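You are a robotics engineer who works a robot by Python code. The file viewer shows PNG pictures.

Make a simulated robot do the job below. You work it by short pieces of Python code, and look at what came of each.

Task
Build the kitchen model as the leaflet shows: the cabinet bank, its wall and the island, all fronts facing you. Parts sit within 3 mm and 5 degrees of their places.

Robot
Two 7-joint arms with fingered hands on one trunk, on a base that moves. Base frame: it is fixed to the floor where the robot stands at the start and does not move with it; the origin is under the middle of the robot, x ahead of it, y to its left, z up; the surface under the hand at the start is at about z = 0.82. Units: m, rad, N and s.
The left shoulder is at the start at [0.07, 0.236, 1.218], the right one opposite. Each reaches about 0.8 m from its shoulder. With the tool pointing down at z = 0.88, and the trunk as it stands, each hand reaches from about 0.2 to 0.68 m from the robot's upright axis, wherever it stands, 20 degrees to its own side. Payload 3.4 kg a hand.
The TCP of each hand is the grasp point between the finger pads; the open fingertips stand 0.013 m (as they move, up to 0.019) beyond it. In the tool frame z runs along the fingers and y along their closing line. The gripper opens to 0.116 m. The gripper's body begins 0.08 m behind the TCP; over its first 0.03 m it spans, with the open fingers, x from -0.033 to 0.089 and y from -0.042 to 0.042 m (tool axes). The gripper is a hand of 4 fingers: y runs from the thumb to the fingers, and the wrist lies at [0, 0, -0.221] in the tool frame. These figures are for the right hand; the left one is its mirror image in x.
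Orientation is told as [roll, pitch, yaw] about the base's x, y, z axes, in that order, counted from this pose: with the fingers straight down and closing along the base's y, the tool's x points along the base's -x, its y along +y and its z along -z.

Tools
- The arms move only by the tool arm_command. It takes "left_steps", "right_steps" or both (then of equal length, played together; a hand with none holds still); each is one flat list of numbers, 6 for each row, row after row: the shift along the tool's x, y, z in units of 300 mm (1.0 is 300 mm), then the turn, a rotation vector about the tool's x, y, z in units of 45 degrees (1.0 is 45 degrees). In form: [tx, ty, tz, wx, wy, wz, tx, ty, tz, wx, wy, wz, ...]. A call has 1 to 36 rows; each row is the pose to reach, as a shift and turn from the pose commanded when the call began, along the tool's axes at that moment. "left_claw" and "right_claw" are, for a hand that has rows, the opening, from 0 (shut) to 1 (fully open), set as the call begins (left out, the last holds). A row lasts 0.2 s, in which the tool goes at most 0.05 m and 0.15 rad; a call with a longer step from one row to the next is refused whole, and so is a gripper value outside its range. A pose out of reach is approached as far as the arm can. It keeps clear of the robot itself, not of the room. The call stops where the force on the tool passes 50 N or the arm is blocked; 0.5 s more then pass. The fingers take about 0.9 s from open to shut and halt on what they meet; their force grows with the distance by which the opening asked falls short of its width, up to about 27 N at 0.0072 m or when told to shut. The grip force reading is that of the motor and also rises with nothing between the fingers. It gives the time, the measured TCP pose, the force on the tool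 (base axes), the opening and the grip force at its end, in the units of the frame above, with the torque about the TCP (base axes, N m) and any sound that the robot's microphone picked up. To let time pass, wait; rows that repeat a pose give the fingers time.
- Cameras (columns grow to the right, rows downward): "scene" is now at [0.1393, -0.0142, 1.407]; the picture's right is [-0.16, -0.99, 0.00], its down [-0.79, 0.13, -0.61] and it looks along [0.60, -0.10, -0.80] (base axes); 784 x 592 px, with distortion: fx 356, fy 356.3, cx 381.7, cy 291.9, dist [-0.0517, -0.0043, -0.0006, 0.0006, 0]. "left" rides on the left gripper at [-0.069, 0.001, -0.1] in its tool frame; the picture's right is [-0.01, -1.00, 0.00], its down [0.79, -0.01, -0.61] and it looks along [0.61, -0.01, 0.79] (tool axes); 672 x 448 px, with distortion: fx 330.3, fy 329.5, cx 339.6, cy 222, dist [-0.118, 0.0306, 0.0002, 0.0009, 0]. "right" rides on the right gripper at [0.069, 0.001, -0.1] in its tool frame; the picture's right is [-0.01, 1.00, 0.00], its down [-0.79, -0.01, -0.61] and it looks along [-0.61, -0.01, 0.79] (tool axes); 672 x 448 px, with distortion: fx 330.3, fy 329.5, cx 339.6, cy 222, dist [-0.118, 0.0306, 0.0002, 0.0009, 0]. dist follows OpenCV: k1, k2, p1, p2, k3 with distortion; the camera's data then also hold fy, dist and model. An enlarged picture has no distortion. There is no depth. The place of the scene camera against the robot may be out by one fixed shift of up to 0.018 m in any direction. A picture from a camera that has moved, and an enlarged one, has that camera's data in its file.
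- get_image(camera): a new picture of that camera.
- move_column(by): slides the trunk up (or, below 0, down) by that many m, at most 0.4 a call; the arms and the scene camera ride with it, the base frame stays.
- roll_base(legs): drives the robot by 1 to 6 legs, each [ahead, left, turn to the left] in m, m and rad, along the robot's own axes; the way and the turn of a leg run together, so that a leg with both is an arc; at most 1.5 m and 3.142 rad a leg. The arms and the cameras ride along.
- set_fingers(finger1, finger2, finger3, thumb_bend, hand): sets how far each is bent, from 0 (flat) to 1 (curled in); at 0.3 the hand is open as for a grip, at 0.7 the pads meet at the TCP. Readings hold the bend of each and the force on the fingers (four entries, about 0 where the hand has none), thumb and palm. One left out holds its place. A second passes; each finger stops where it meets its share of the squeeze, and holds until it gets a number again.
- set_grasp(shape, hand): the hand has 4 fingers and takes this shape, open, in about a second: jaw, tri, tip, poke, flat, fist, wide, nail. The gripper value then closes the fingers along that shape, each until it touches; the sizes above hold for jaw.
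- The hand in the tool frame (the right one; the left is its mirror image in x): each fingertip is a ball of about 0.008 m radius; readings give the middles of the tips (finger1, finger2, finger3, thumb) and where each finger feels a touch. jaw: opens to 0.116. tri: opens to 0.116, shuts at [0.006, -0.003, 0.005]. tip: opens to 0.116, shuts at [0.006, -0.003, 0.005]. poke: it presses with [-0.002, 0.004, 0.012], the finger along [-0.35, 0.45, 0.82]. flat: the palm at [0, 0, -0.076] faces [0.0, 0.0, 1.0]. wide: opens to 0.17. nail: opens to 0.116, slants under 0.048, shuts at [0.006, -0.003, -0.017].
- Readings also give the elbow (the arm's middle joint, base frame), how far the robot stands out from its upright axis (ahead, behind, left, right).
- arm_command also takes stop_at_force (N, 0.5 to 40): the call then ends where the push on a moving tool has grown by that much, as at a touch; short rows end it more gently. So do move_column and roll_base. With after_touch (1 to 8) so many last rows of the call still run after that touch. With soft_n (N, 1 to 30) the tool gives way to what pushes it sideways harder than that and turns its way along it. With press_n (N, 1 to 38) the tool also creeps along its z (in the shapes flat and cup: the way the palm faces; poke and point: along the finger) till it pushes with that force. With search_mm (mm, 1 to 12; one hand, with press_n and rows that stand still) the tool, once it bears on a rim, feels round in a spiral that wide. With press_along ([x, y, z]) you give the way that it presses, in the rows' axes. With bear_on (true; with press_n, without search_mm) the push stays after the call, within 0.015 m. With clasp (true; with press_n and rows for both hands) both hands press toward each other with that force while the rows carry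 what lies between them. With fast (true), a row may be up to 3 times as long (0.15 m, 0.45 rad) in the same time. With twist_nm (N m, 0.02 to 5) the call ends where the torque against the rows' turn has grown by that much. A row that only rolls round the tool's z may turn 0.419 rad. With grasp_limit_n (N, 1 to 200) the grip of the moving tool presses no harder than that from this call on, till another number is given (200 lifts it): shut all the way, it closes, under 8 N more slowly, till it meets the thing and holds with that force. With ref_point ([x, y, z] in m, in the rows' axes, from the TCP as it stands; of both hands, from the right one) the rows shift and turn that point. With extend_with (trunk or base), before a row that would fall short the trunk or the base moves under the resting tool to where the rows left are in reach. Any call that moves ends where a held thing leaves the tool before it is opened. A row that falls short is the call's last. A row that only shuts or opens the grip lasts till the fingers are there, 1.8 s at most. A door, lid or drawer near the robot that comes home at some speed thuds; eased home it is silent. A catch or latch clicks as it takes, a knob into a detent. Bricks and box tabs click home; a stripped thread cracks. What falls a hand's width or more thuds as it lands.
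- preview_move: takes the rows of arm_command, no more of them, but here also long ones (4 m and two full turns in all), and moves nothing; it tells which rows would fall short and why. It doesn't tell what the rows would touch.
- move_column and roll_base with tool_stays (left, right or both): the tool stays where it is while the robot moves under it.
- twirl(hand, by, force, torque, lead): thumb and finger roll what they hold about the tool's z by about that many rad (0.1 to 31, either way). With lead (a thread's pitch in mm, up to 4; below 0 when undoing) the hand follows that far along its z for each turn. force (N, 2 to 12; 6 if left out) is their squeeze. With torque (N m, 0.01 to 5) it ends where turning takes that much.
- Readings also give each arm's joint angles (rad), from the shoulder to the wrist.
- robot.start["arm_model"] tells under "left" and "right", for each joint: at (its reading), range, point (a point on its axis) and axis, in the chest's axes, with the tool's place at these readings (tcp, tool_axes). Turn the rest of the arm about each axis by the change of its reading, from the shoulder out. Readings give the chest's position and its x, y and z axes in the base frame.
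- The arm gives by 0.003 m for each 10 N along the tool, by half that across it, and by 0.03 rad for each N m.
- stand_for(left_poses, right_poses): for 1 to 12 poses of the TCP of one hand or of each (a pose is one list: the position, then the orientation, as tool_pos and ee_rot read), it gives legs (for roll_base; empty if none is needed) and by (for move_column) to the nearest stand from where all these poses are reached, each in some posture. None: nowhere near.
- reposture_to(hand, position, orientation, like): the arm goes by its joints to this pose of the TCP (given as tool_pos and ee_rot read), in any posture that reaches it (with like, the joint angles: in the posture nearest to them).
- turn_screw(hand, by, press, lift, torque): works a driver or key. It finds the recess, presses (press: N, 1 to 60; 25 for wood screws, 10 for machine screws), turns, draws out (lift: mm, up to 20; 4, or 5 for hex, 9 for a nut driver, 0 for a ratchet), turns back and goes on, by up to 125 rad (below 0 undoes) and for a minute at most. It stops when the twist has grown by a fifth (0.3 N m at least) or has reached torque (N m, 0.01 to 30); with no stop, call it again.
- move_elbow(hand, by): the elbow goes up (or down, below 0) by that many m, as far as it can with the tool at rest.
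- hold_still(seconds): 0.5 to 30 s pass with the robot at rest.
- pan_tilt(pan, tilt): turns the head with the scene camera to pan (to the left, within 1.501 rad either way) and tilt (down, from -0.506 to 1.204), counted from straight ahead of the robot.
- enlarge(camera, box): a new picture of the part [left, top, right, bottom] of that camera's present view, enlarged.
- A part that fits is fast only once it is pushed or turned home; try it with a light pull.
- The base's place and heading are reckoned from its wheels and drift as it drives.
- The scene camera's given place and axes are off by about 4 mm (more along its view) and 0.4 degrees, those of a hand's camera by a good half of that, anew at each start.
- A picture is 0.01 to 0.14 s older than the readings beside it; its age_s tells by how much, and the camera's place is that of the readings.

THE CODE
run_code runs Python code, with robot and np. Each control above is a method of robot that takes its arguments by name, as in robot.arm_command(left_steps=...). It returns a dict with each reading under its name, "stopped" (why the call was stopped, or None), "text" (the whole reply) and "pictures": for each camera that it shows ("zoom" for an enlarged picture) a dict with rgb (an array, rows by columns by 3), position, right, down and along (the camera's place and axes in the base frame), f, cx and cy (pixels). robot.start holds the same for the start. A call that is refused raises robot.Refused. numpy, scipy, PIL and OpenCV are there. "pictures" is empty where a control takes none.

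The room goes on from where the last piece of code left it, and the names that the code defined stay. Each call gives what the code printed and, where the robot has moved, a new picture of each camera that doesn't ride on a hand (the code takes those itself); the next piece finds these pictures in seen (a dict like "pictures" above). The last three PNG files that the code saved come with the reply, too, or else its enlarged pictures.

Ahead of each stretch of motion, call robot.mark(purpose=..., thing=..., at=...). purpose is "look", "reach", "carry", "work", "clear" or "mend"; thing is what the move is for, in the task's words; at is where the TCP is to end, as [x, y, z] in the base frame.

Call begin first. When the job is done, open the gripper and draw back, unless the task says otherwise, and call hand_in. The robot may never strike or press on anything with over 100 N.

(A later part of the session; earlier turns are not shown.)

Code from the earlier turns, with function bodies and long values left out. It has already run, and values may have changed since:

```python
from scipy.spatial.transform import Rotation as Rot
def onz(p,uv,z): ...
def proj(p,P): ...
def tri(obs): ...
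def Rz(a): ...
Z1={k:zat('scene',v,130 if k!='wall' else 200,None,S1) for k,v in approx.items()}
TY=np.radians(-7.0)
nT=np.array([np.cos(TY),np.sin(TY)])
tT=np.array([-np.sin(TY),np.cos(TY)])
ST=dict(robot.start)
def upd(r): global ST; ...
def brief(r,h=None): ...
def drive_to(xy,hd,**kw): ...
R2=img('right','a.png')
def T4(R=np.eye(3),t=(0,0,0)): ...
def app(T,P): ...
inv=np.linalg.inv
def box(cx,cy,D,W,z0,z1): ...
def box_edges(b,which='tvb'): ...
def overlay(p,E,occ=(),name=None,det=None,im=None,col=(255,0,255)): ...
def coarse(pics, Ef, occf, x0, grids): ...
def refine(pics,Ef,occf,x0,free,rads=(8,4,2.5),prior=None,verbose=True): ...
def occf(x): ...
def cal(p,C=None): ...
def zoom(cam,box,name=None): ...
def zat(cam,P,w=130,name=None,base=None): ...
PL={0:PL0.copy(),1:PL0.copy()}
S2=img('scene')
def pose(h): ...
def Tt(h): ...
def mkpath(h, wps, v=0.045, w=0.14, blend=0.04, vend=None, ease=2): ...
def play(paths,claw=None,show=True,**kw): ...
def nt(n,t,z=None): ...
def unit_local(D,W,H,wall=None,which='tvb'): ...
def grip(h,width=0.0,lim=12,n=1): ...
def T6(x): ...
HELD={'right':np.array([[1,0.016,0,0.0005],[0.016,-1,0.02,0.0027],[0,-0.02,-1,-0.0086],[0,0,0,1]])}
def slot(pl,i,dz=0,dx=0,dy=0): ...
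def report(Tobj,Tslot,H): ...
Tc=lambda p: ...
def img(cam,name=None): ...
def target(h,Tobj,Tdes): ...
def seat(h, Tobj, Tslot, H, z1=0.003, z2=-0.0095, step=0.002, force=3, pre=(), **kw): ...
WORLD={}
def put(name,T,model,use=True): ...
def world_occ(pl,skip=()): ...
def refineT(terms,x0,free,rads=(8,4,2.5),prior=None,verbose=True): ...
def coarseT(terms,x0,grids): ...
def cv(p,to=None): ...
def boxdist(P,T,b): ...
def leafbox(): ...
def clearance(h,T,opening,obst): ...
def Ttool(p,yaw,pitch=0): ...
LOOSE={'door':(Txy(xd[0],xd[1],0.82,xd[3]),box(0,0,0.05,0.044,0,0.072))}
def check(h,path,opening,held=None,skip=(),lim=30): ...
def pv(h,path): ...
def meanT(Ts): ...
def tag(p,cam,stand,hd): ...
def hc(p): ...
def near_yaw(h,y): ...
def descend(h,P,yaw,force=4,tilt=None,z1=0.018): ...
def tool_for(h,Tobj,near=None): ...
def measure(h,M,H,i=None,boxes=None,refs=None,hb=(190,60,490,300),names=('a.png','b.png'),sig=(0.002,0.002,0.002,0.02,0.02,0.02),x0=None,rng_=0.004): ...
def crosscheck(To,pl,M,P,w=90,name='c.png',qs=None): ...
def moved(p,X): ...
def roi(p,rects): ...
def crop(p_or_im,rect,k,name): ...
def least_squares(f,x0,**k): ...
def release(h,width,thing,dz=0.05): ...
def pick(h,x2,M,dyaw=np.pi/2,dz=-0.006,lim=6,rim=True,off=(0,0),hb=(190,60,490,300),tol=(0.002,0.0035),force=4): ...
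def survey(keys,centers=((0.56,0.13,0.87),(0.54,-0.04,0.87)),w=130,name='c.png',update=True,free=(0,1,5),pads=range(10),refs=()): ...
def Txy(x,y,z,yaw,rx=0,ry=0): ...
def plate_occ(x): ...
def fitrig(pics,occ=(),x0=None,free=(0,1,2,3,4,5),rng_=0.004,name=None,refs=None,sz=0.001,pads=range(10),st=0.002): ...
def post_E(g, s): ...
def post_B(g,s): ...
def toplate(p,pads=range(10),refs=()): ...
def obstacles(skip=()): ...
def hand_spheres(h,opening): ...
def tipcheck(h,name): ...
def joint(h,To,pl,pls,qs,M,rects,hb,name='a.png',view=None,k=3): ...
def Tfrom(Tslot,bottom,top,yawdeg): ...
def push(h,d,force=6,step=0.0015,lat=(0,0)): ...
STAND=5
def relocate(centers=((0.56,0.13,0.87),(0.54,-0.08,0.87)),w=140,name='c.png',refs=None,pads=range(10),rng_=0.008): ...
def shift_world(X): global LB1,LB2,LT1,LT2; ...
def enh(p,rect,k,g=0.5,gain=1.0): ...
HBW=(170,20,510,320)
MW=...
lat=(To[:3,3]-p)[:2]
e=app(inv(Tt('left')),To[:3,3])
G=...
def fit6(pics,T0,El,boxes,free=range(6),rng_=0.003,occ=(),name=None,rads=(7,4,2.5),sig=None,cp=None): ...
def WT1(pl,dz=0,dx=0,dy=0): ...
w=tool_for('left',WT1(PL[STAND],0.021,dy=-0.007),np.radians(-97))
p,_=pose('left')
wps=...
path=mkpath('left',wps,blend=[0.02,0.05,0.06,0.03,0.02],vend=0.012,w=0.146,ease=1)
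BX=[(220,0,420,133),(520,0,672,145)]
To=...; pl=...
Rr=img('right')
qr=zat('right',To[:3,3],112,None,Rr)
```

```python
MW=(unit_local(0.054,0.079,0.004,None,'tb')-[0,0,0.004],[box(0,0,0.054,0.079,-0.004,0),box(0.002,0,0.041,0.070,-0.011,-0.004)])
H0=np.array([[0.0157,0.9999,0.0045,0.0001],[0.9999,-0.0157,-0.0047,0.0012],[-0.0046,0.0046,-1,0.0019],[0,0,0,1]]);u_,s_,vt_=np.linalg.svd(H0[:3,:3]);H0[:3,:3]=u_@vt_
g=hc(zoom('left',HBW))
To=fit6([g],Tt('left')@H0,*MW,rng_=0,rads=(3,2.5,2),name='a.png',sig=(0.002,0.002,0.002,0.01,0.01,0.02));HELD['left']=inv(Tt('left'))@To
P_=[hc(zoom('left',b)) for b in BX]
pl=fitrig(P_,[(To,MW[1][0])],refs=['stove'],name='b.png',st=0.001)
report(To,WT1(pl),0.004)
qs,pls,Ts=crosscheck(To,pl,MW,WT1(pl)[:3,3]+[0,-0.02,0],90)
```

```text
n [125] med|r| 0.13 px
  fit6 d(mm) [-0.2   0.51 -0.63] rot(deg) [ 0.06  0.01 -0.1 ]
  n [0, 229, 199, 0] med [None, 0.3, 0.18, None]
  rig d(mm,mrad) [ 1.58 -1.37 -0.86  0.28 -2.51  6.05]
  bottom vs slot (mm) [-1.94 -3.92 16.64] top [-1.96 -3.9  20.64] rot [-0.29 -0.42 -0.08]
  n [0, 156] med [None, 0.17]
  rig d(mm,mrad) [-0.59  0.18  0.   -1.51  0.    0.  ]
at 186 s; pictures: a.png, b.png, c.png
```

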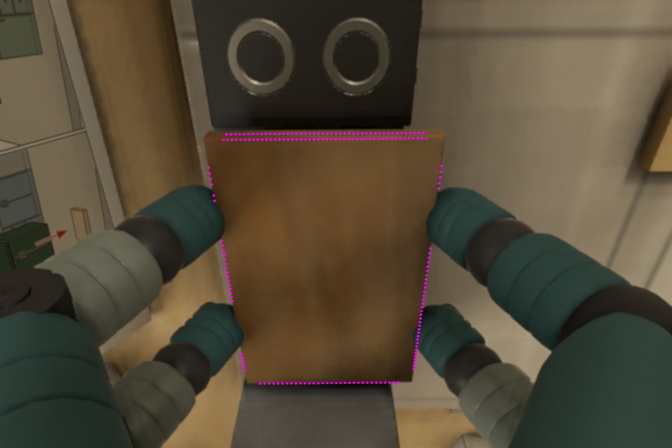

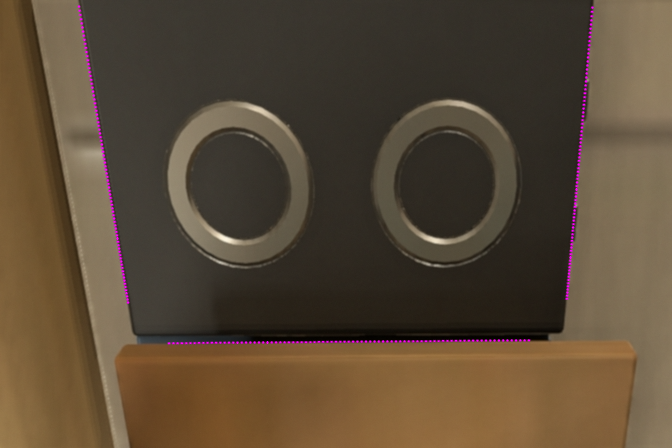

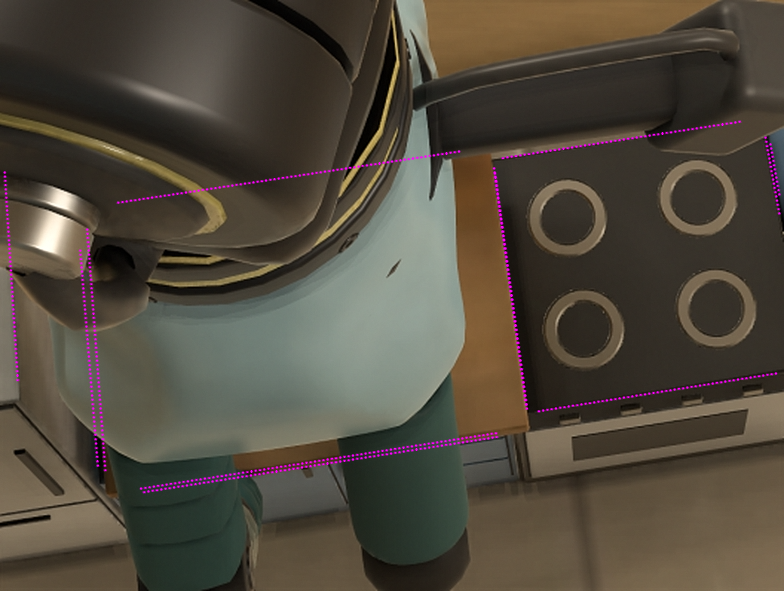

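```python
Tm=WT1(pl)@T4(Rot.from_rotvec(np.radians([-0.2,-0.3,-0.08])).as_matrix(),(-0.0015,-0.0034,0.0206));HELD['left']=inv(Tt('left'))@Tm
def seat(h,Tobj,Tslot,H,z1=0.003,z2=-0.0095,step=0.002,force=3,pre=(),**kw):
    P=[]
    for d in list(pre)+[(0,0,z1)]:
        T=target(h,Tobj,Tslot@T4(t=(d[0],d[1],H+d[2])));P.append((T[:3,3],T[:3,:3]))
    P.append(P[-1])
    n=int(np.ceil((z1-z2)/step))
    for z in np.linspace(z1,z2,n+1)[1:]:
        T=target(h,Tobj,Tslot@T4(t=(0,0,H+z)));P.append((T[:3,3],T[:3,:3]))
    z0=ST[h+'_tool_pos'][2];need=z0-P[-1][0][2]
    r=play({h:P},stop_at_force=force,**kw)
    print('sank %.1f of %.1f mm'%((z0-r[h+'_tool_pos'][2])*1000,need*1000));return r
r=seat('left',Tm,WT1(pl),0.004,z1=0.011,z2=-0.002,pre=[(0,-0.0005,0.015)])
g=hc(zoom('left',HBW))
To=fit6([g],Tt('left')@HELD['left'],*MW,rng_=0,rads=(4,2.5,2),name='a.png',sig=(0.002,0.002,0.002,0.01,0.01,0.02))
P_=[hc(zoom('left',b)) for b in BX]
pl=fitrig(P_,[(To,MW[1][0])],refs=['stove'],st=0.001)
report(To,WT1(pl),0.004)
zat('right',To[:3,3],112,'b.png');zat('scene',To[:3,3]+[0,-0.02,0],90,'c.png');
```

```text
left pos [0.5512 0.1038 0.9169] rot [ -0.2   0.3 -97.6] F [0.1, -0.3, 1.4] open 0.0492 gf 8.3 elb [0.6722, 0.3764, 1.217] q [0.993, 0.616, -1.848, 2.161, -2.316, 1.377, -1.216]
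t 188.5 stopped stopped in row 10 (left hand): the force on the tool changed by as much as was asked; the commanded pose now lies on the row's line, as far along as the tool got base [0.2865, 0.1211, -0.37] chest [0.2902, 0.1219, 1.3543] {'left_touch': [[-0.0195, 0.028, 0.0045], [0.0174, 0.0271, 0.0046], [0.0195, -0.028, 0.004], [-0.0182, -0.0264, 0.005]], "left joints allow a turn about the tool's z of": [2.269, -4.887], 'stopped in row 10 (left hand)': "the force on the tool changed by as much as was asked; the commanded pose now lies on the row's line, as far along as the tool got"}
sank 15.2 of 18.6 mm
  n [123] med|r| 0.16 px
  fit6 d(mm) [-0.32 -0.04  0.16] rot(deg) [-1.29 -0.09  0.04]
  n [0, 219, 226, 0] med [None, 0.5, 0.11, None]
  rig d(mm,mrad) [ 0.95 -2.78 -1.19 -1.97  0.1   7.83]
  bottom vs slot (mm) [-0.49  0.44  1.72] top [-0.52  0.51  5.72] rot [-1.07 -0.5   0.15]
at 189 s; pictures: scene, a.png, b.png, c.png
```

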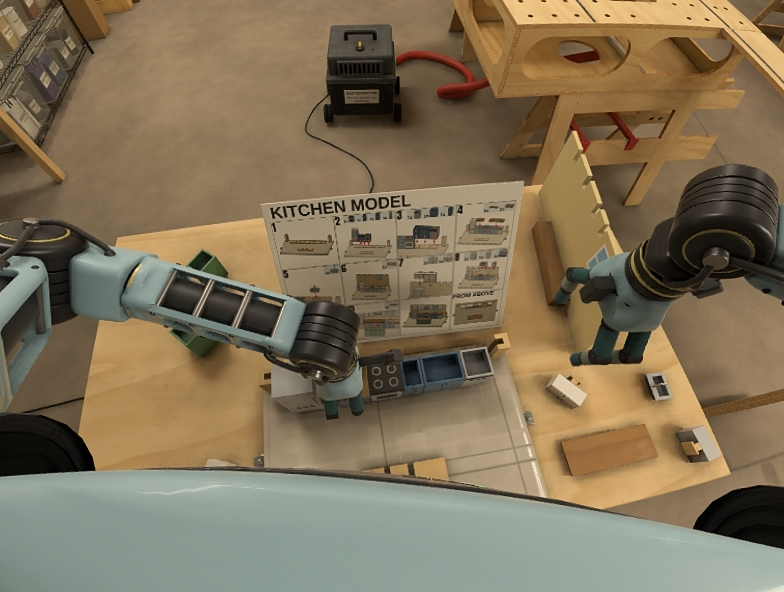

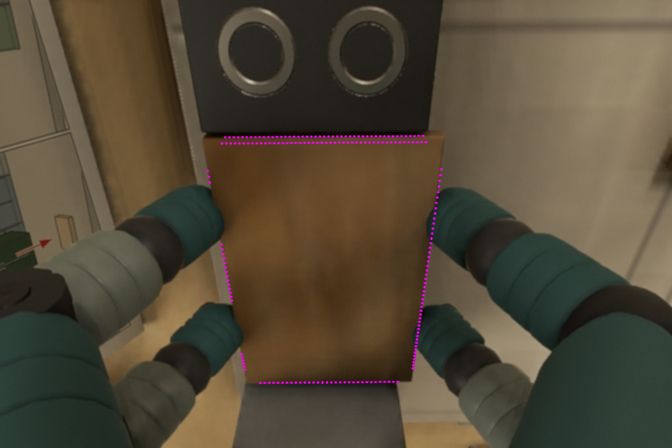

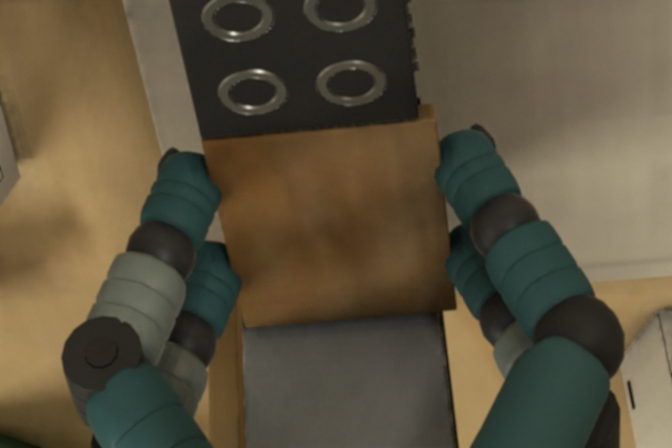

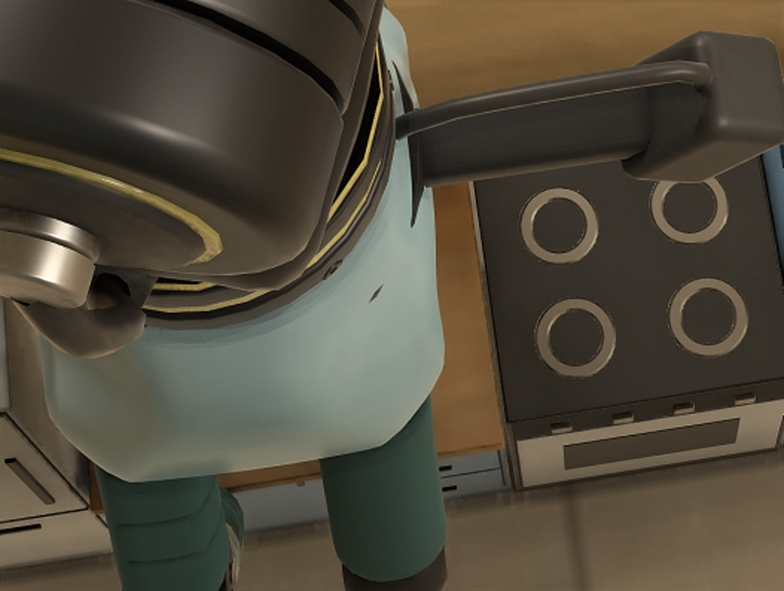

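```python
release('left',0.072,'short worktop')
p,_=pose('left')
wps=[([p[0],p[1]-0.004,1.04],None),([0.56,0.26,1.10],np.radians(-40))]
path=mkpath('left',wps,blend=0.03);check('left',path,0.072)
r=play({'left':path})
put('wt1',WT1([0,0,0,0],0.004),(unit_local(0.054,0.079,0.004,None,'t')-[0,0,0.004],[box(0,0,0.054,0.079,-0.004,0)]))
for k in('door','drB'):WORLD[k]['use']=False
pls=survey(['wt1'],centers=((0.55,0.08,0.89),(0.54,-0.1,0.87)),w=110,name='c.png',refs=['postR','drA','stove','dbl','dw','fridge'])
c=cv(R2);crop(R2,(140,60,290,200),6,'a.png')
S=img('scene');qW=zoom('scene',[490,110,730,370],'b.png')
```

```text
clearances {'hand-drB': (11.0, 0), 'hand-door': (12.2, 0), 'hand-stove': (17.3, 0), 'hand-fridge': (10.8, 0)}
left pos [0.5552 0.1316 1.0514] rot [ -0.3   0.1 -86.7] F [-0.3, -1.0, -0.1] open 0.071 gf 0.1 elb [0.6843, 0.4078, 1.2686] q [1.168, 0.78, -1.599, 2.515, -1.988, 1.618, -0.99]
t 191.3 stopped None base [0.2865, 0.1211, -0.37] chest [0.2903, 0.1216, 1.3543] {'left hand out of reach, approached as far as the arm can': 'row 5 (row 5: joint 4 at its end (1 is at the shoulder); short by 0.015 m and 0.087 rad)', "left joints allow a turn about the tool's z of": [2.094, -4.189]}
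  n [0, 0, 276, 818] med [None, None, 0.62, 0.56]
  rig d(mm,mrad) [ 0.04 -0.46  0.    0.17  0.    0.  ]
  n [163, 0] med|r| 0.42 px
  fit6 d(mm) [-0.15 -0.5   0.  ] rot(deg) [ 0.    0.   -0.05]
wt1 [-2.35 77.3  67.7 ] [ 0.    0.   -0.05]
at 191 s; pictures: scene, c.png, a.png, b.png
```

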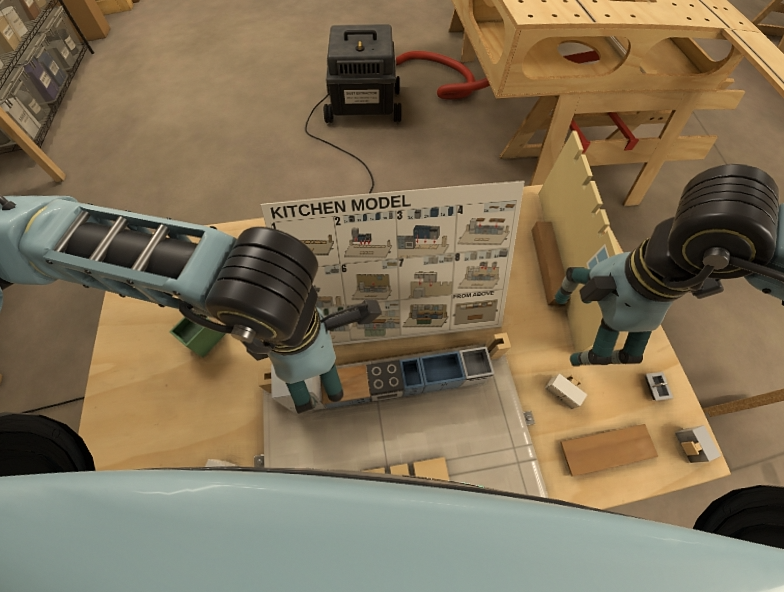

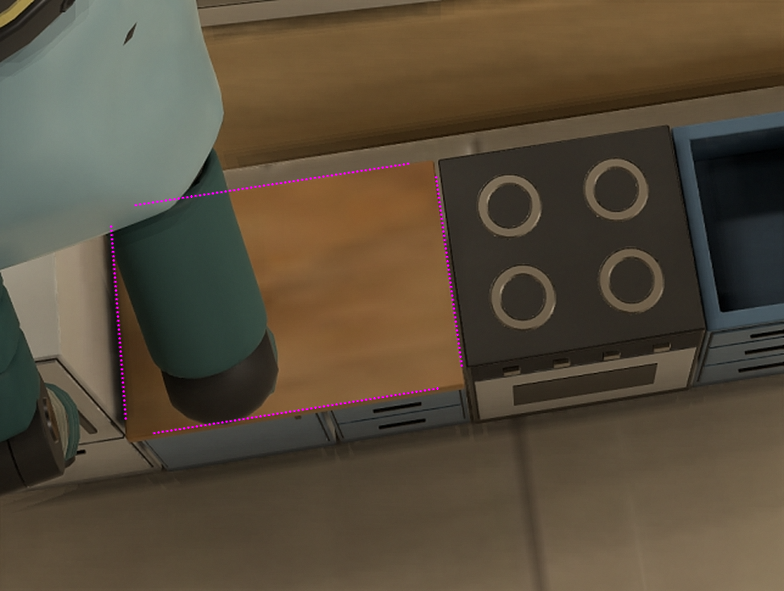

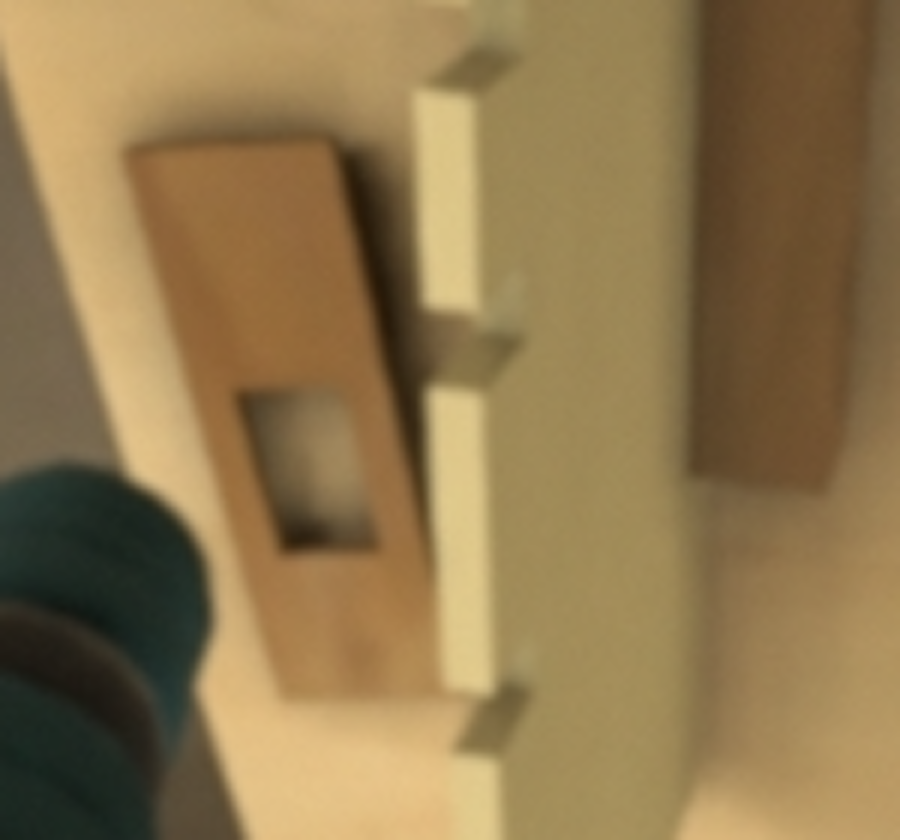

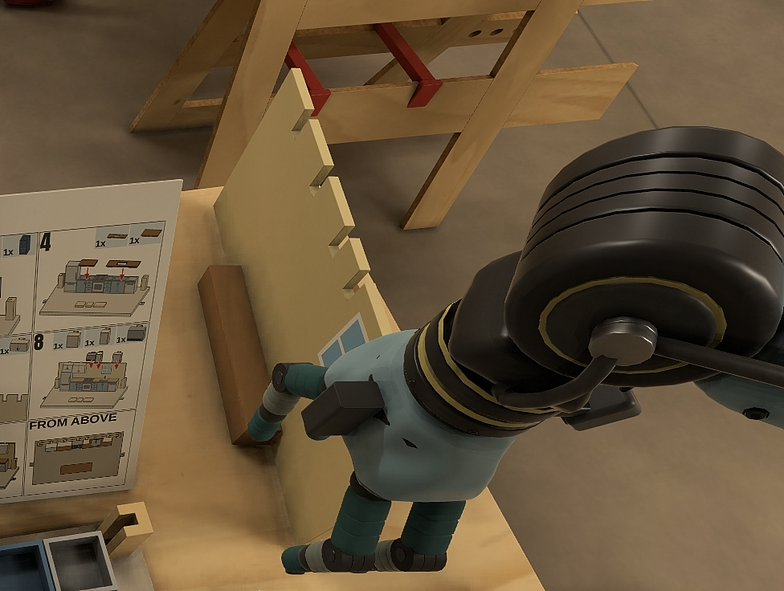

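```python
c=cv(R2);f=lambda L:np.array(L)/6+[140,60]-0.5
Q=onz(c,f([(130,152),(335,140),(447,692),(283,698)]),0.831);Hh=onz(c,f([(238,390),(347,388),(377,550),(282,551)]),0.831)
cw=Q.mean(0);e=(Q[2]+Q[3]-Q[0]-Q[1])/2;L=np.linalg.norm(e);e/=L;s_=np.array([-e[1],e[0],0])
print(cw,L,np.degrees(np.arctan2(e[1],e[0])),np.linalg.norm(Q[0]-Q[1]),'hole along',(Hh-cw)@e,'across',(Hh-cw)@s_,'n,t',cw[:2]@nT,cw[:2]@tT)
A=[tri([(cv(qW),(290,69)),(cv(R2),(219,263))]),tri([(cv(Z1['wall']),(490,332)),(cv(S2),(632,437))])];print(A)
Wt=onz(cv(qW),[(290,69),(306,109),(309,118),(325,167),(329,177),(347,226),(350,238),(362,271),(364,278)],1.012)
u=(A[0][0]-A[1][0]);Lw=np.linalg.norm(u);u/=Lw;print('wall length',Lw,np.degrees(np.arctan2(u[1],u[0])));print((A[0][0]-Wt)@u)
crop(qW,(270,50,400,320),3,'a.png')
```

```text
[ 0.7824 -0.546   0.831 ] 0.1532057020585081 -7.835680020533335 0.05262526441483981 hole along [-0.0143 -0.0144  0.0316  0.0317] across [-0.0138  0.0157  0.0138 -0.0132] n,t 0.8431060862703313 -0.4466050001379615
[(array([ 0.92  , -0.4927,  0.9958]), [0.005151970948968542, 0.0051519709489683055]), (array([ 0.4973, -0.349 ,  1.0212]), [4.462921663583275e-05, 4.462921663571717e-05])]
wall length 0.44723954113248787 -18.773091481087096
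[0.0144 0.0696 0.0815 0.1434 0.1554 0.2115 0.2247 0.2595 0.2667]
at 191 s; pictures: a.png
```

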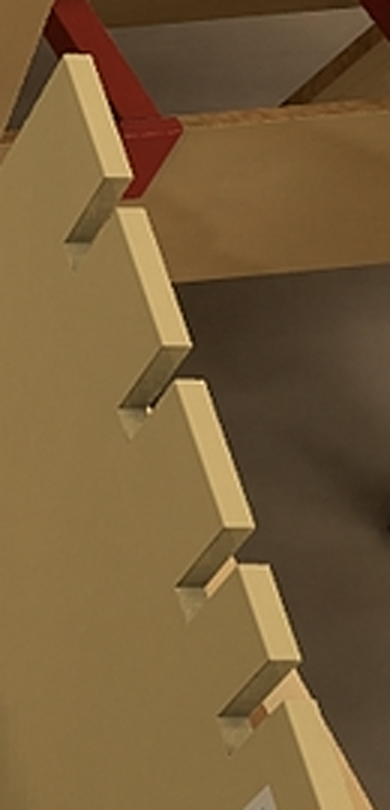

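```python
xl=np.array([cw[0],cw[1],0.831,np.radians(-97.8),0.054,0.1565,0.004,0.004])
def rob(x,y,z):
    bx,by,h=ST['robot x, y, heading'];return np.r_[Rz(h)[:2,:2]@[x,y]+[bx,by],z]
path=mkpath('left',[(rob(0.30,0.18,1.06),np.radians(-70)),(rob(0.33,0.36,1.09),np.radians(-20)),(rob(0.25,0.48,1.11),np.radians(10))],blend=0.05)
check('left',path,0.072)
if pv('left',path):
    robot.mark(purpose="clear",thing="short worktop",at=[float(v) for v in path[-1][0]])
    play({'left':path})
    robot.mark(purpose="reach",thing="long worktop",at=[xl[0],xl[1],0.835])
    r=drive_to(nt(0.275,-0.10),TY+np.radians(10));STAND=6;PL[6]=PL[5].copy();brief(r)
    upd(robot.pan_tilt(pan=-0.1,tilt=1.1))
    X=relocate(centers=((0.55,0.05,0.88),(0.54,-0.12,0.88)));shift_world(X)
    xl[:3]=app(X,xl[:3])
```

```text
clearances {}
  14 rows: every row is in reach
left pos [0.6953 0.4763 1.1086] rot [-0.2  0.1  9.5] F [-0.3, 0.0, 0.2] open 0.071 gf 0.0 elb [0.4165, 0.5884, 1.3953] q [1.258, 2.14, -1.45, 2.248, -1.527, 1.351, -0.923]
t 195.3 stopped None base [0.2865, 0.1211, -0.37] chest [0.2893, 0.1228, 1.3542] {"left joints allow a turn about the tool's z of": [2.094, -3.84]}
left pos [0.491  0.3591 1.1095] rot [-0.2  0.  33.4] F [-0.1, 0.1, -0.8] open 0.071 gf 0.1 elb [0.1901, 0.3522, 1.3944] q [1.257, 2.138, -1.45, 2.25, -1.529, 1.351, -0.922]
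right pos [ 0.5941 -0.357   1.0799] rot [-0.1 -0.3 99.1] F [0.5, -0.2, -0.2] open 0.0694 gf 0.0 elb [0.4361, -0.6165, 1.3374] q [1.389, 1.367, -1.593, 2.435, -1.747, 1.464, 0.969]
t 197.7 stopped None base [0.2644, -0.1259, 0.052] chest [0.2629, -0.1282, 1.3532] {}
  n [0, 0, 569, 592] med [None, None, 0.5, 0.46]
  rig d(mm,mrad) [ 0.7   1.03  0.   -7.04  0.    0.  ]
at 199 s; pictures: scene, c.png
```

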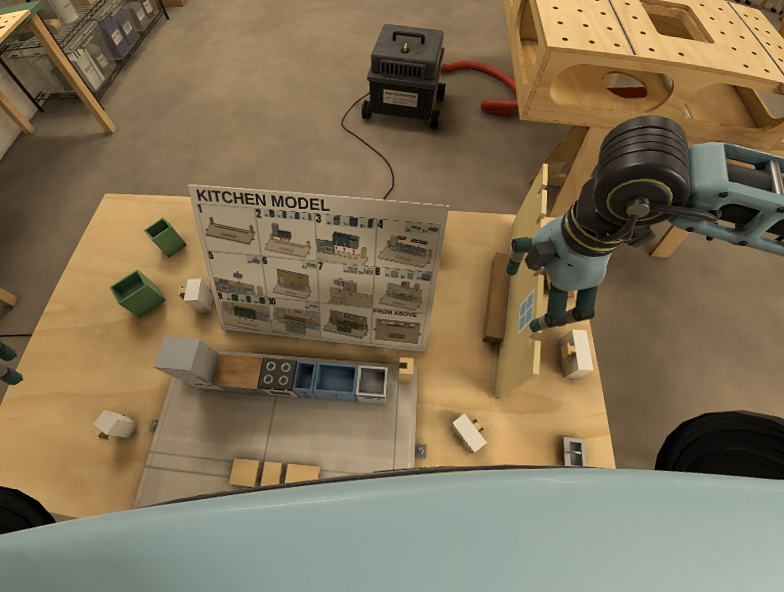

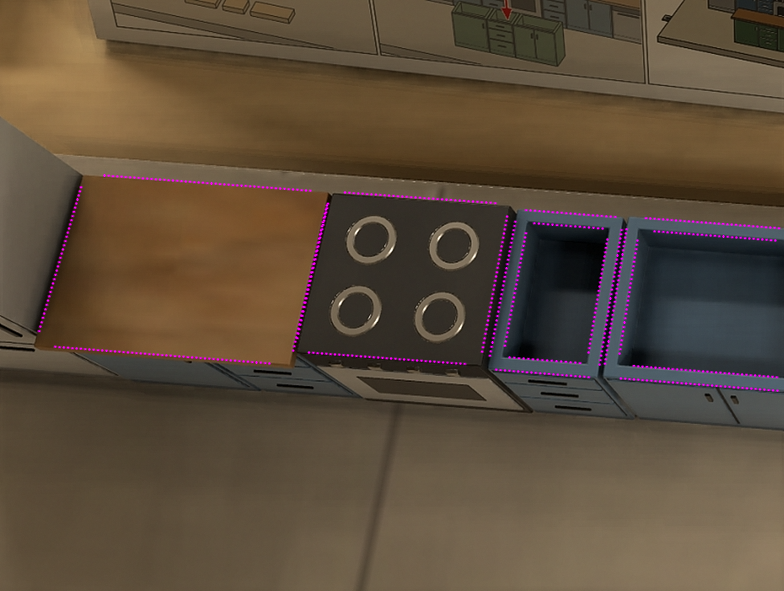

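```python
LOOSE['wall']=(Txy(0.703,-0.419,0.82,np.radians(-107.8)),box(0,0,0.010,0.43,0,0.202))
LOOSE['blockR']=(Txy(0.703,-0.419,0.82,np.radians(-107.8)),box(0,0,0.075,0.22,0,0.035))
yl=xl[3]+np.pi/2
path=mkpath('right',[([0.70,-0.53,1.09],np.radians(35)),([xl[0],xl[1],1.02],yl),([xl[0],xl[1],0.885],yl)],blend=[0.05,0.03],vend=0.015)
check('right',path,0.072,lim=45)
if pv('right',path):
    r=play({'right':path},{'right':0.072})
    R17=img('right','a.png')
    G=zoom('right',[170,0,510,227])
    def wt2_model(D=0.054,L=0.1565,hx=0.0,hy=0.0083,hd=0.029,hw=0.046):
        E=np.r_[unit_local(D,L,0.004,None,'tb')-[0,0,0.004],np.array(box_edges(box(hx,hy,hd,hw,-0.004,0),'t'))]
        return E,[box(0,0,D,L,-0.004,0)]
    Tl=lambda x:Txy(*x[:4]);Ef=lambda x:app(Tl(x),wt2_model(*x[4:])[0]);oc=lambda x:[(Tl(x),box(0,0,x[4],x[5],-0.004,0))]
    x=np.r_[xl[:4],0.054,0.1565,0,0.0083,0.029,0.046];g=np.arange(-0.008,0.0081,0.0005)
    x=coarse([hc(G)],Ef,oc,x,{0:g,1:g,3:np.radians(np.arange(-3,3.1,0.5))})
    x=refine([hc(G)],Ef,oc,x,[0,1,2,3,5,6,7,8,9]);print(x);overlay(hc(G),Ef(x),oc(x),'b.png')
```

```text
clearances {'hand-wall': (28.4, 15), 'hand-blockR': (23.3, 19)}
  20 rows: every row is in reach
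right pos [ 0.78   -0.5471  0.8863] rot [ 0.1  0.1 -7.8] F [-0.1, 0.5, 0.0] open 0.071 gf 0.0 elb [0.5175, -0.5567, 1.2668] q [1.087, 0.937, -1.634, 1.011, -1.573, 1.035, 1.838]
t 203.3 stopped None base [0.2644, -0.126, 0.052] chest [0.2629, -0.1271, 1.352] {"right joints allow a turn about the tool's z of": [1.047, -4.712]}
  n [83] med|r| 0.21 px
[ 2.4512 -0.7129  0.4644 -1.6914  0.054   1.9172  0.035  -1.4869  0.0989  0.1616]
at 203 s; pictures: scene, a.png, b.png
```

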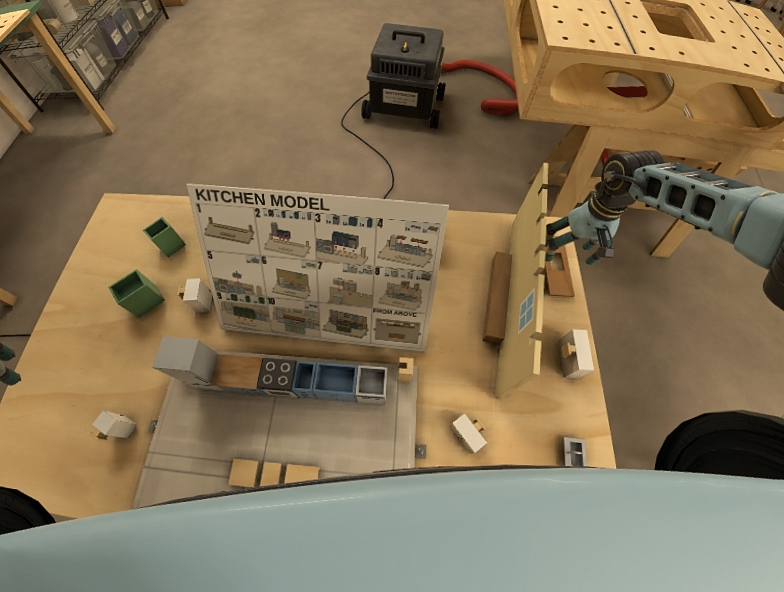

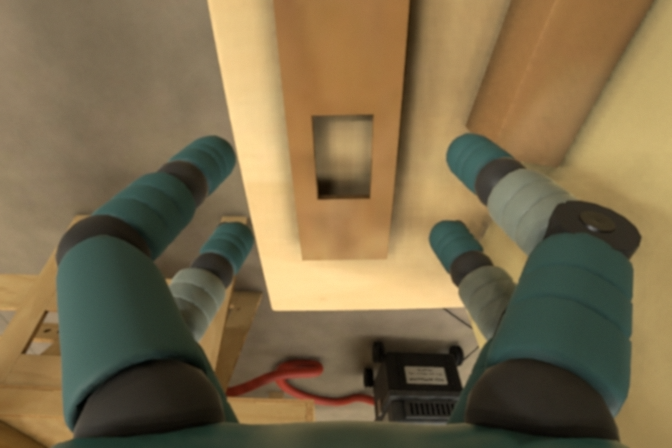

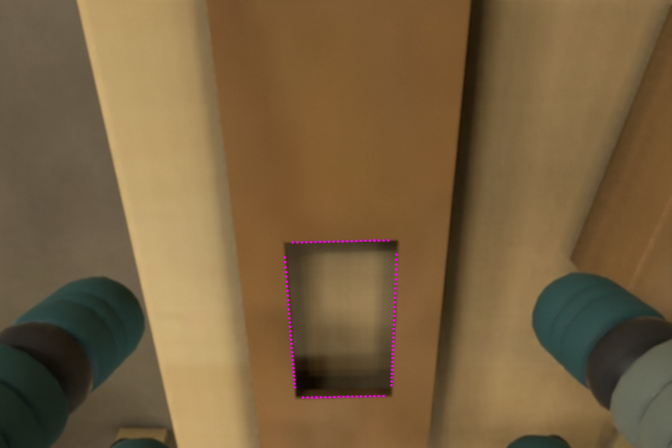

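```python
HBL=(130,0,550,280)
G=zoom('right',HBL);qs=zat('scene',xl[:3],80)
x0=np.r_[xl[:4],0.054,0.1565,0,0.0083,0.029,0.046];pri=lambda x:(x-x0)/np.array([.02,.02,.003,.05,.001,.001,.003,.003,.003,.003])
x=coarse([hc(G)],Ef,oc,x0,{0:g,1:g,3:np.radians(np.arange(-3,3.1,0.5))})
x=refine([hc(G)],Ef,oc,x,[0,1,2,3,6,7,8,9],prior=pri);print(x);overlay(hc(G),Ef(x),oc(x),'a.png')
xs_=coarse([cal(qs)],Ef,oc,x,{0:g,1:g})
xs_=refine([cal(qs)],Ef,oc,xs_,[0,1,3,4,5,6,7,8,9],prior=pri);print(xs_);overlay(cal(qs),Ef(xs_),oc(xs_),'b.png');
```

```text
n [246] med|r| 0.13 px
[ 0.7792 -0.546   0.8325 -1.6973  0.054   0.1565 -0.      0.0087  0.0294  0.047 ]
  n [337] med|r| 0.13 px
[ 0.7817 -0.5477  0.8325 -1.695   0.0542  0.1566 -0.0001  0.0082  0.0294  0.0475]
at 203 s; pictures: a.png, b.png
```

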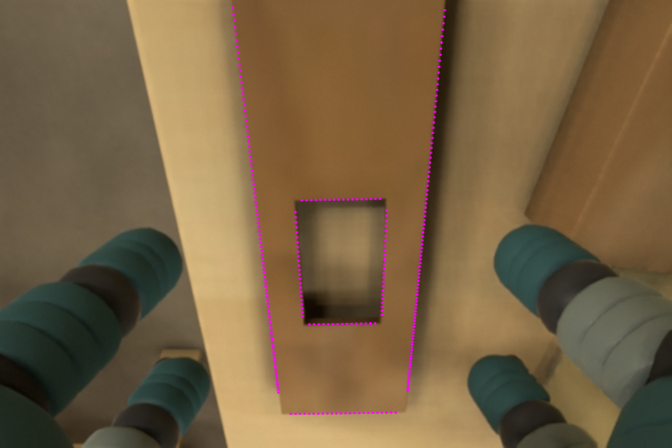

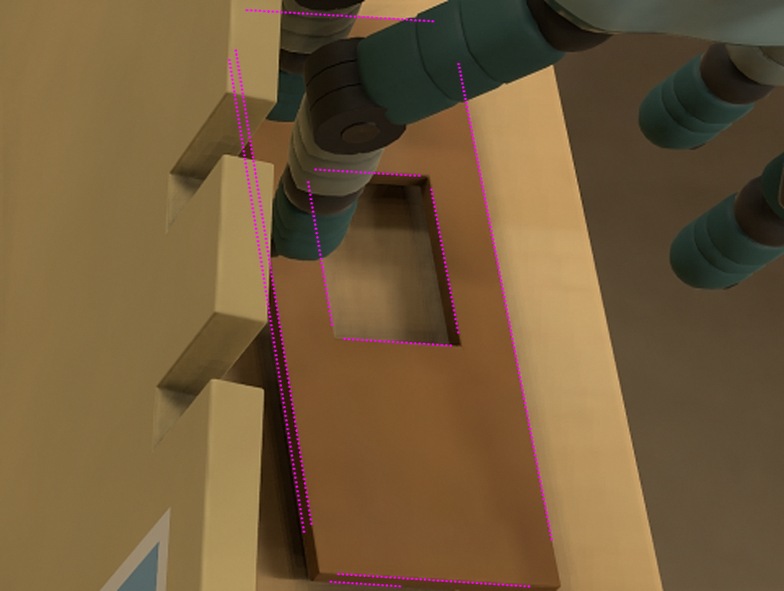

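```python
xl2=x.copy();ML=wt2_model(0.054,0.1565,0,0.0084,0.0294,0.0472)
r=descend('right',[x[0],x[1],x[2]+0.0028],x[3]+np.pi/2,force=2.5)
img('right');HBL=(110,0,570,307);G=zoom('right',HBL)
To=fit6([hc(G)],Txy(*x[:4]),*ML,free=(0,1,2,5),name='a.png');e=app(inv(Tt('right')),To[:3,3]);print(e)
if abs(e[2]-0.003)<0.0013 and abs(e[1])<0.003:
    r=grip('right',0.0,10)
    G=zoom('right',HBL);To=fit6([hc(G)],To,*ML,name='b.png',sig=(0.003,0.003,0.002,0.01,0.01,0.03));HELD['right']=inv(Tt('right'))@To;print(HELD['right'])
```

```text
right pos [ 0.7784 -0.5452  0.8342] rot [ 0.2 -0.3 -7.3] F [-0.3, -0.2, 0.7] open 0.071 gf 0.1 elb [0.5282, -0.5276, 1.2325] q [0.981, 0.794, -1.614, 0.778, -1.524, 0.942, 1.724]
t 205.8 stopped None base [0.2644, -0.126, 0.052] chest [0.2629, -0.127, 1.352] {"right joints allow a turn about the tool's z of": [1.222, -4.712]}
  n [242] med|r| 0.27 px
  fit6 d(mm) [-0.05 -0.07 -0.42] rot(deg) [0. 0. 0.]
[-0.0009 -0.0007  0.0021]
right pos [ 0.7781 -0.5455  0.8339] rot [ 0.2 -0.3 -7.3] F [0.4, -0.2, 0.3] open 0.0489 gf 9.6 elb [0.527, -0.528, 1.2315] q [0.981, 0.794, -1.616, 0.778, -1.525, 0.941, 1.724]
t 207.6 stopped None base [0.2644, -0.126, 0.052] chest [0.2629, -0.1271, 1.352] {'left_mean force': [0.1, 0.0, -0.13], 'right_mean force': [0.16, 0.09, -0.04], 'right_touch': [[0.0185, 0.0276, 0.0039], [-0.0196, 0.0275, 0.0042], [-0.0184, -0.0276, 0.0051], [0.019, -0.0263, 0.0033]], "right joints allow a turn about the tool's z of": [1.222, -4.712]}
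[9.0, 9.2, 8.8, 0.0, 9.2, 0.0] [[0.0186, 0.0329, 0.004], [-0.0191, 0.0319, 0.0047], [-0.0186, -0.0325, 0.0044], [0.0191, -0.0321, 0.0038]]
  n [211] med|r| 0.27 px
  fit6 d(mm) [-0.16  0.13  0.56] rot(deg) [-0.3   0.61 -0.56]
[[ 0.0094 -0.9999 -0.0101 -0.0012]
 [-0.9999 -0.0093 -0.0067 -0.0002]
 [ 0.0066  0.0102 -0.9999  0.0013]
 [ 0.      0.      0.      1.    ]]
at 208 s; pictures: scene, a.png, b.png
```

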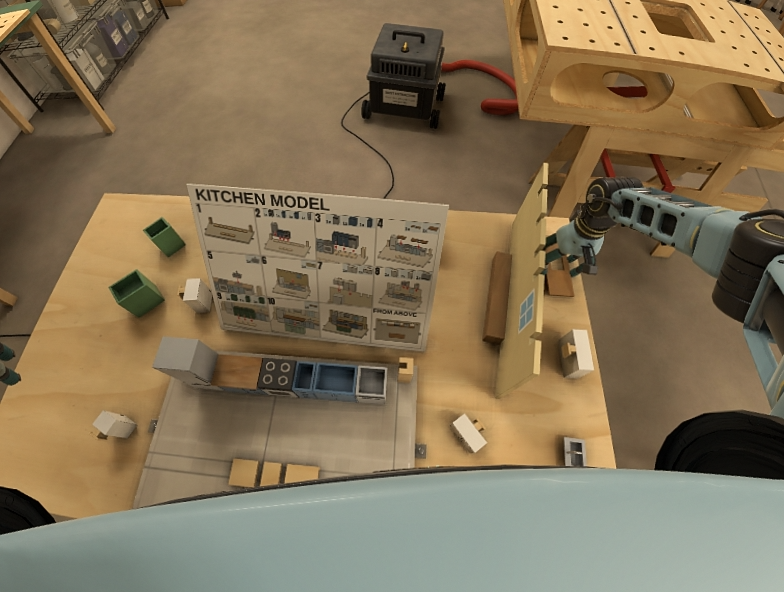

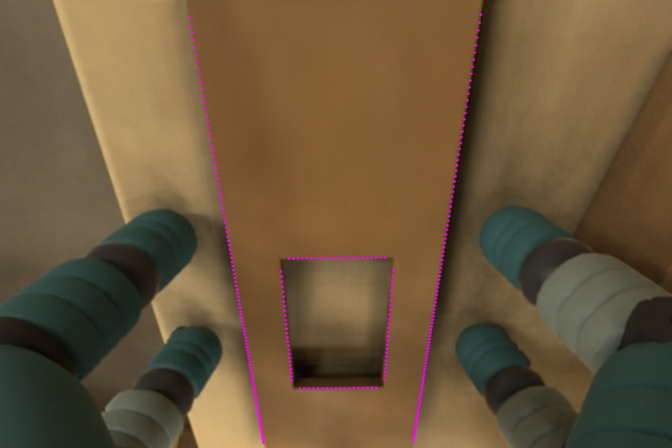

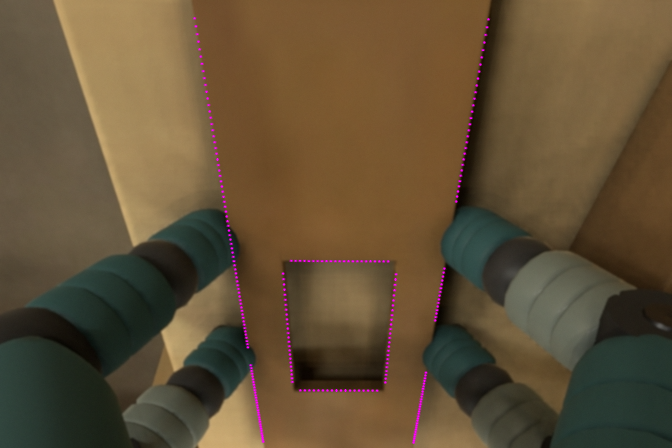

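```python
def WT2(pl,dz=0,dx=0,dy=0): return Txy(*pl)@T4(Rz(-0.003),(-0.0022+dx,-0.0998+dy,0.0637+dz))
MLB=[box(0,0,0.054,0.1565,-0.004,0),box(0.002,0,0.041,0.147,-0.012,-0.004)]
w=tool_for('right',WT2(PL[STAND],0.021,dy=-0.003),np.radians(83));p,_=pose('right')
wps=[([p[0],p[1]-0.003,1.075],None),([0.63,-0.40,1.075],np.radians(25)),([0.555,-0.22,1.05],np.radians(70)),(w[0]+[0,-0.004,0.045],w[1],w[2]),w]
path=mkpath('right',wps,blend=[0.04,0.05,0.05,0.02],vend=0.012,v=0.04)
check('right',path,0.05,(HELD['right'],MLB),lim=35)
if pv('right',path):
    robot.mark(purpose="carry",thing="long worktop",at=[float(v) for v in w[0]])
    r=play({'right':path})
    R18=img('right','a.png')
```

```text
clearances {'hand-wall': (29.1, 0), 'hand-blockR': (12.3, 0), 'hand-table': (8.2, 0), 'held-blockR': (33.0, 0), 'held-table': (7.5, 0), 'held-wall': (25.8, 14), 'held-stove': (9.5, 25), 'hand-dbl': (10.3, 25), 'hand-dw': (11.0, 25), 'held-drA': (9.0, 25), 'held-dbl': (9.0, 25), 'held-dw': (9.0, 25), 'held-postR': (24.9, 25), 'hand-drA': (26.8, 25), 'held-postR1': (28.3, 25)}
  26 rows: every row is in reach
right pos [ 0.5293 -0.0724  0.931 ] rot [-0.2 -0.2 83. ] F [-0.3, -0.6, 0.0] open 0.0489 gf 10.4 elb [0.5872, -0.3668, 1.2301] q [1.11, 0.164, -1.857, 1.843, -2.122, 1.37, 1.976]
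t 213.3 stopped None base [0.2644, -0.1259, 0.052] chest [0.2631, -0.1251, 1.3558] {'right_touch': [[0.0189, 0.0264, 0.0054], [-0.0196, 0.0262, 0.0038], [-0.0194, -0.0266, 0.0053], [0.0187, -0.027, 0.0041]], "right joints allow a turn about the tool's z of": [1.571, -5.061]}
at 213 s; pictures: scene, a.png
```

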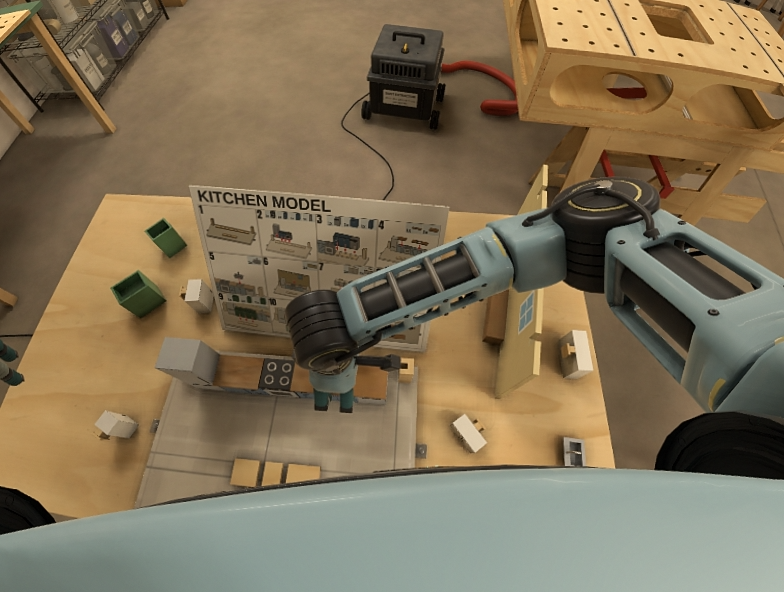

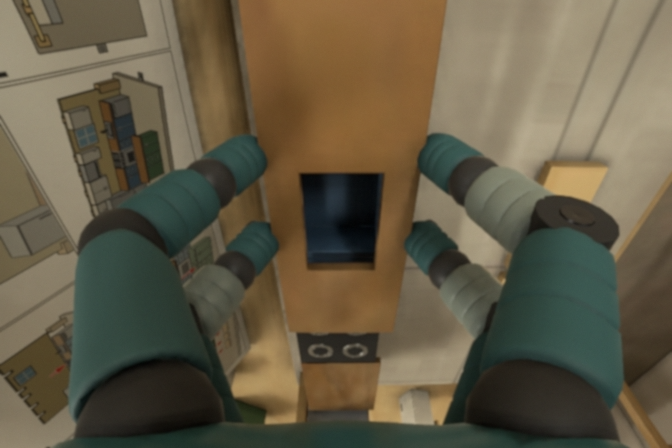

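```python
HBL=(90,10,590,343)
To,pl=measure('right',ML,0.004,None,[(270,320,410,413),(520,145,630,218)],hb=HBL,names=('a.png','b.png'),refs=['stove','wt1'],sig=(0.002,0.002,0.002,0.01,0.01,0.02))
report(To,WT2(pl),0.004)
qs,pls,Ts=crosscheck(To,pl,ML,WT2(pl)[:3,3]+[0,0,0],170)
```

```text
n [191] med|r| 0.21 px
  fit6 d(mm) [ 0.03  0.52 -0.32] rot(deg) [ 0.31 -0.09  0.14]
  n [0, 109, 229, 0] med [None, 0.51, 0.68, None]
  rig d(mm,mrad) [-0.3  -1.86 -1.22  0.34 13.3   5.41]
  bottom vs slot (mm) [-0.73  0.44 18.  ] top [-0.75  0.5  22.  ] rot [-0.8  -0.25 -0.11]
  n [0, 149] med [None, 0.39]
  rig d(mm,mrad) [-0.06  0.44  0.    0.67  0.    0.  ]
at 213 s; pictures: a.png, b.png, c.png
```

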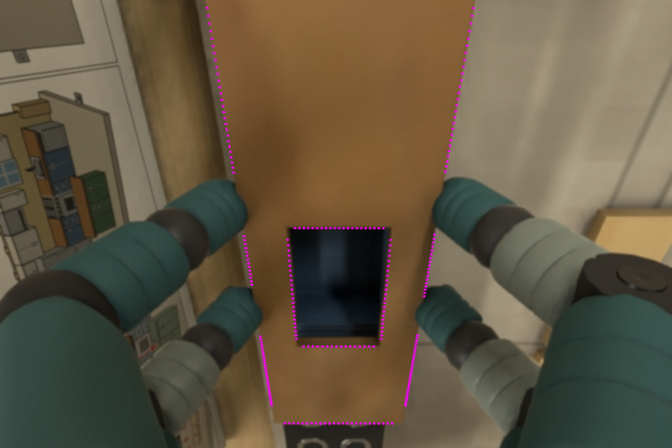

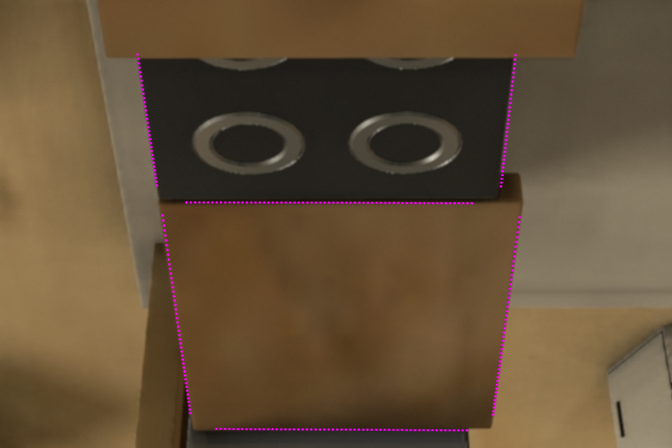

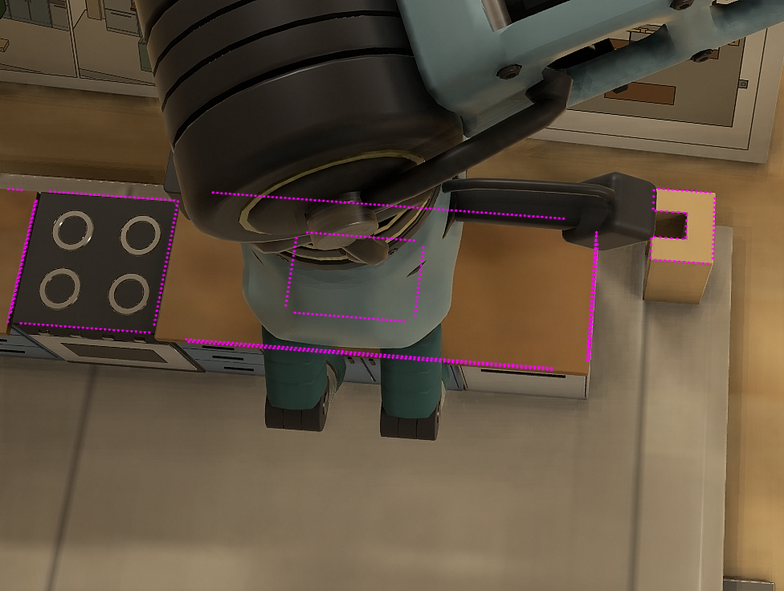

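```python
S=img('scene');qa=cal(zat('scene',app(To,[0,0.09,0]),75,None,S));qb=cal(zat('scene',app(To,[0,-0.09,0]),75,None,S))
pls=fitrig([qa,qb],[(To,ML[1][0])],free=(0,1,3),refs=['stove','wt1','postR'])
Tl0=To.copy();print(np.degrees(Rot.from_matrix(Rz(-pls[3])@To[:3,:3]).as_rotvec()),To[2,3]-pls[2]-0.0637)
qa2=roi(qa,[(380,150,600,470)]);qb2=roi(qb,[(120,230,480,480)])
Tq=fit6([qa2,qb2],To,*ML,free=(0,1,5),rng_=0.003,rads=(5,3,2))
report(Tq,WT2(pls),0.004)
overlay(qa2,app(Tq,ML[0]),[(Tq,ML[1][0])],'a.png');overlay(qb2,app(Tq,ML[0]),[(Tq,ML[1][0])],'b.png');
```

```text
n [0, 0, 226, 119] med [None, None, 0.42, 0.34]
  rig d(mm,mrad) [-0.27  0.22  0.    0.9   0.    0.  ]
[-0.0398  0.0652 -0.3151] 0.019471534204420465
  n [59, 123] med|r| 0.32 px
  fit6 d(mm) [-2.49  2.74  0.  ] rot(deg) [0.   0.   0.15]
  bottom vs slot (mm) [-2.6   0.05 15.47] top [-2.59  0.06 19.47] rot [-0.04  0.07  0.  ]
at 213 s; pictures: a.png, b.png
```

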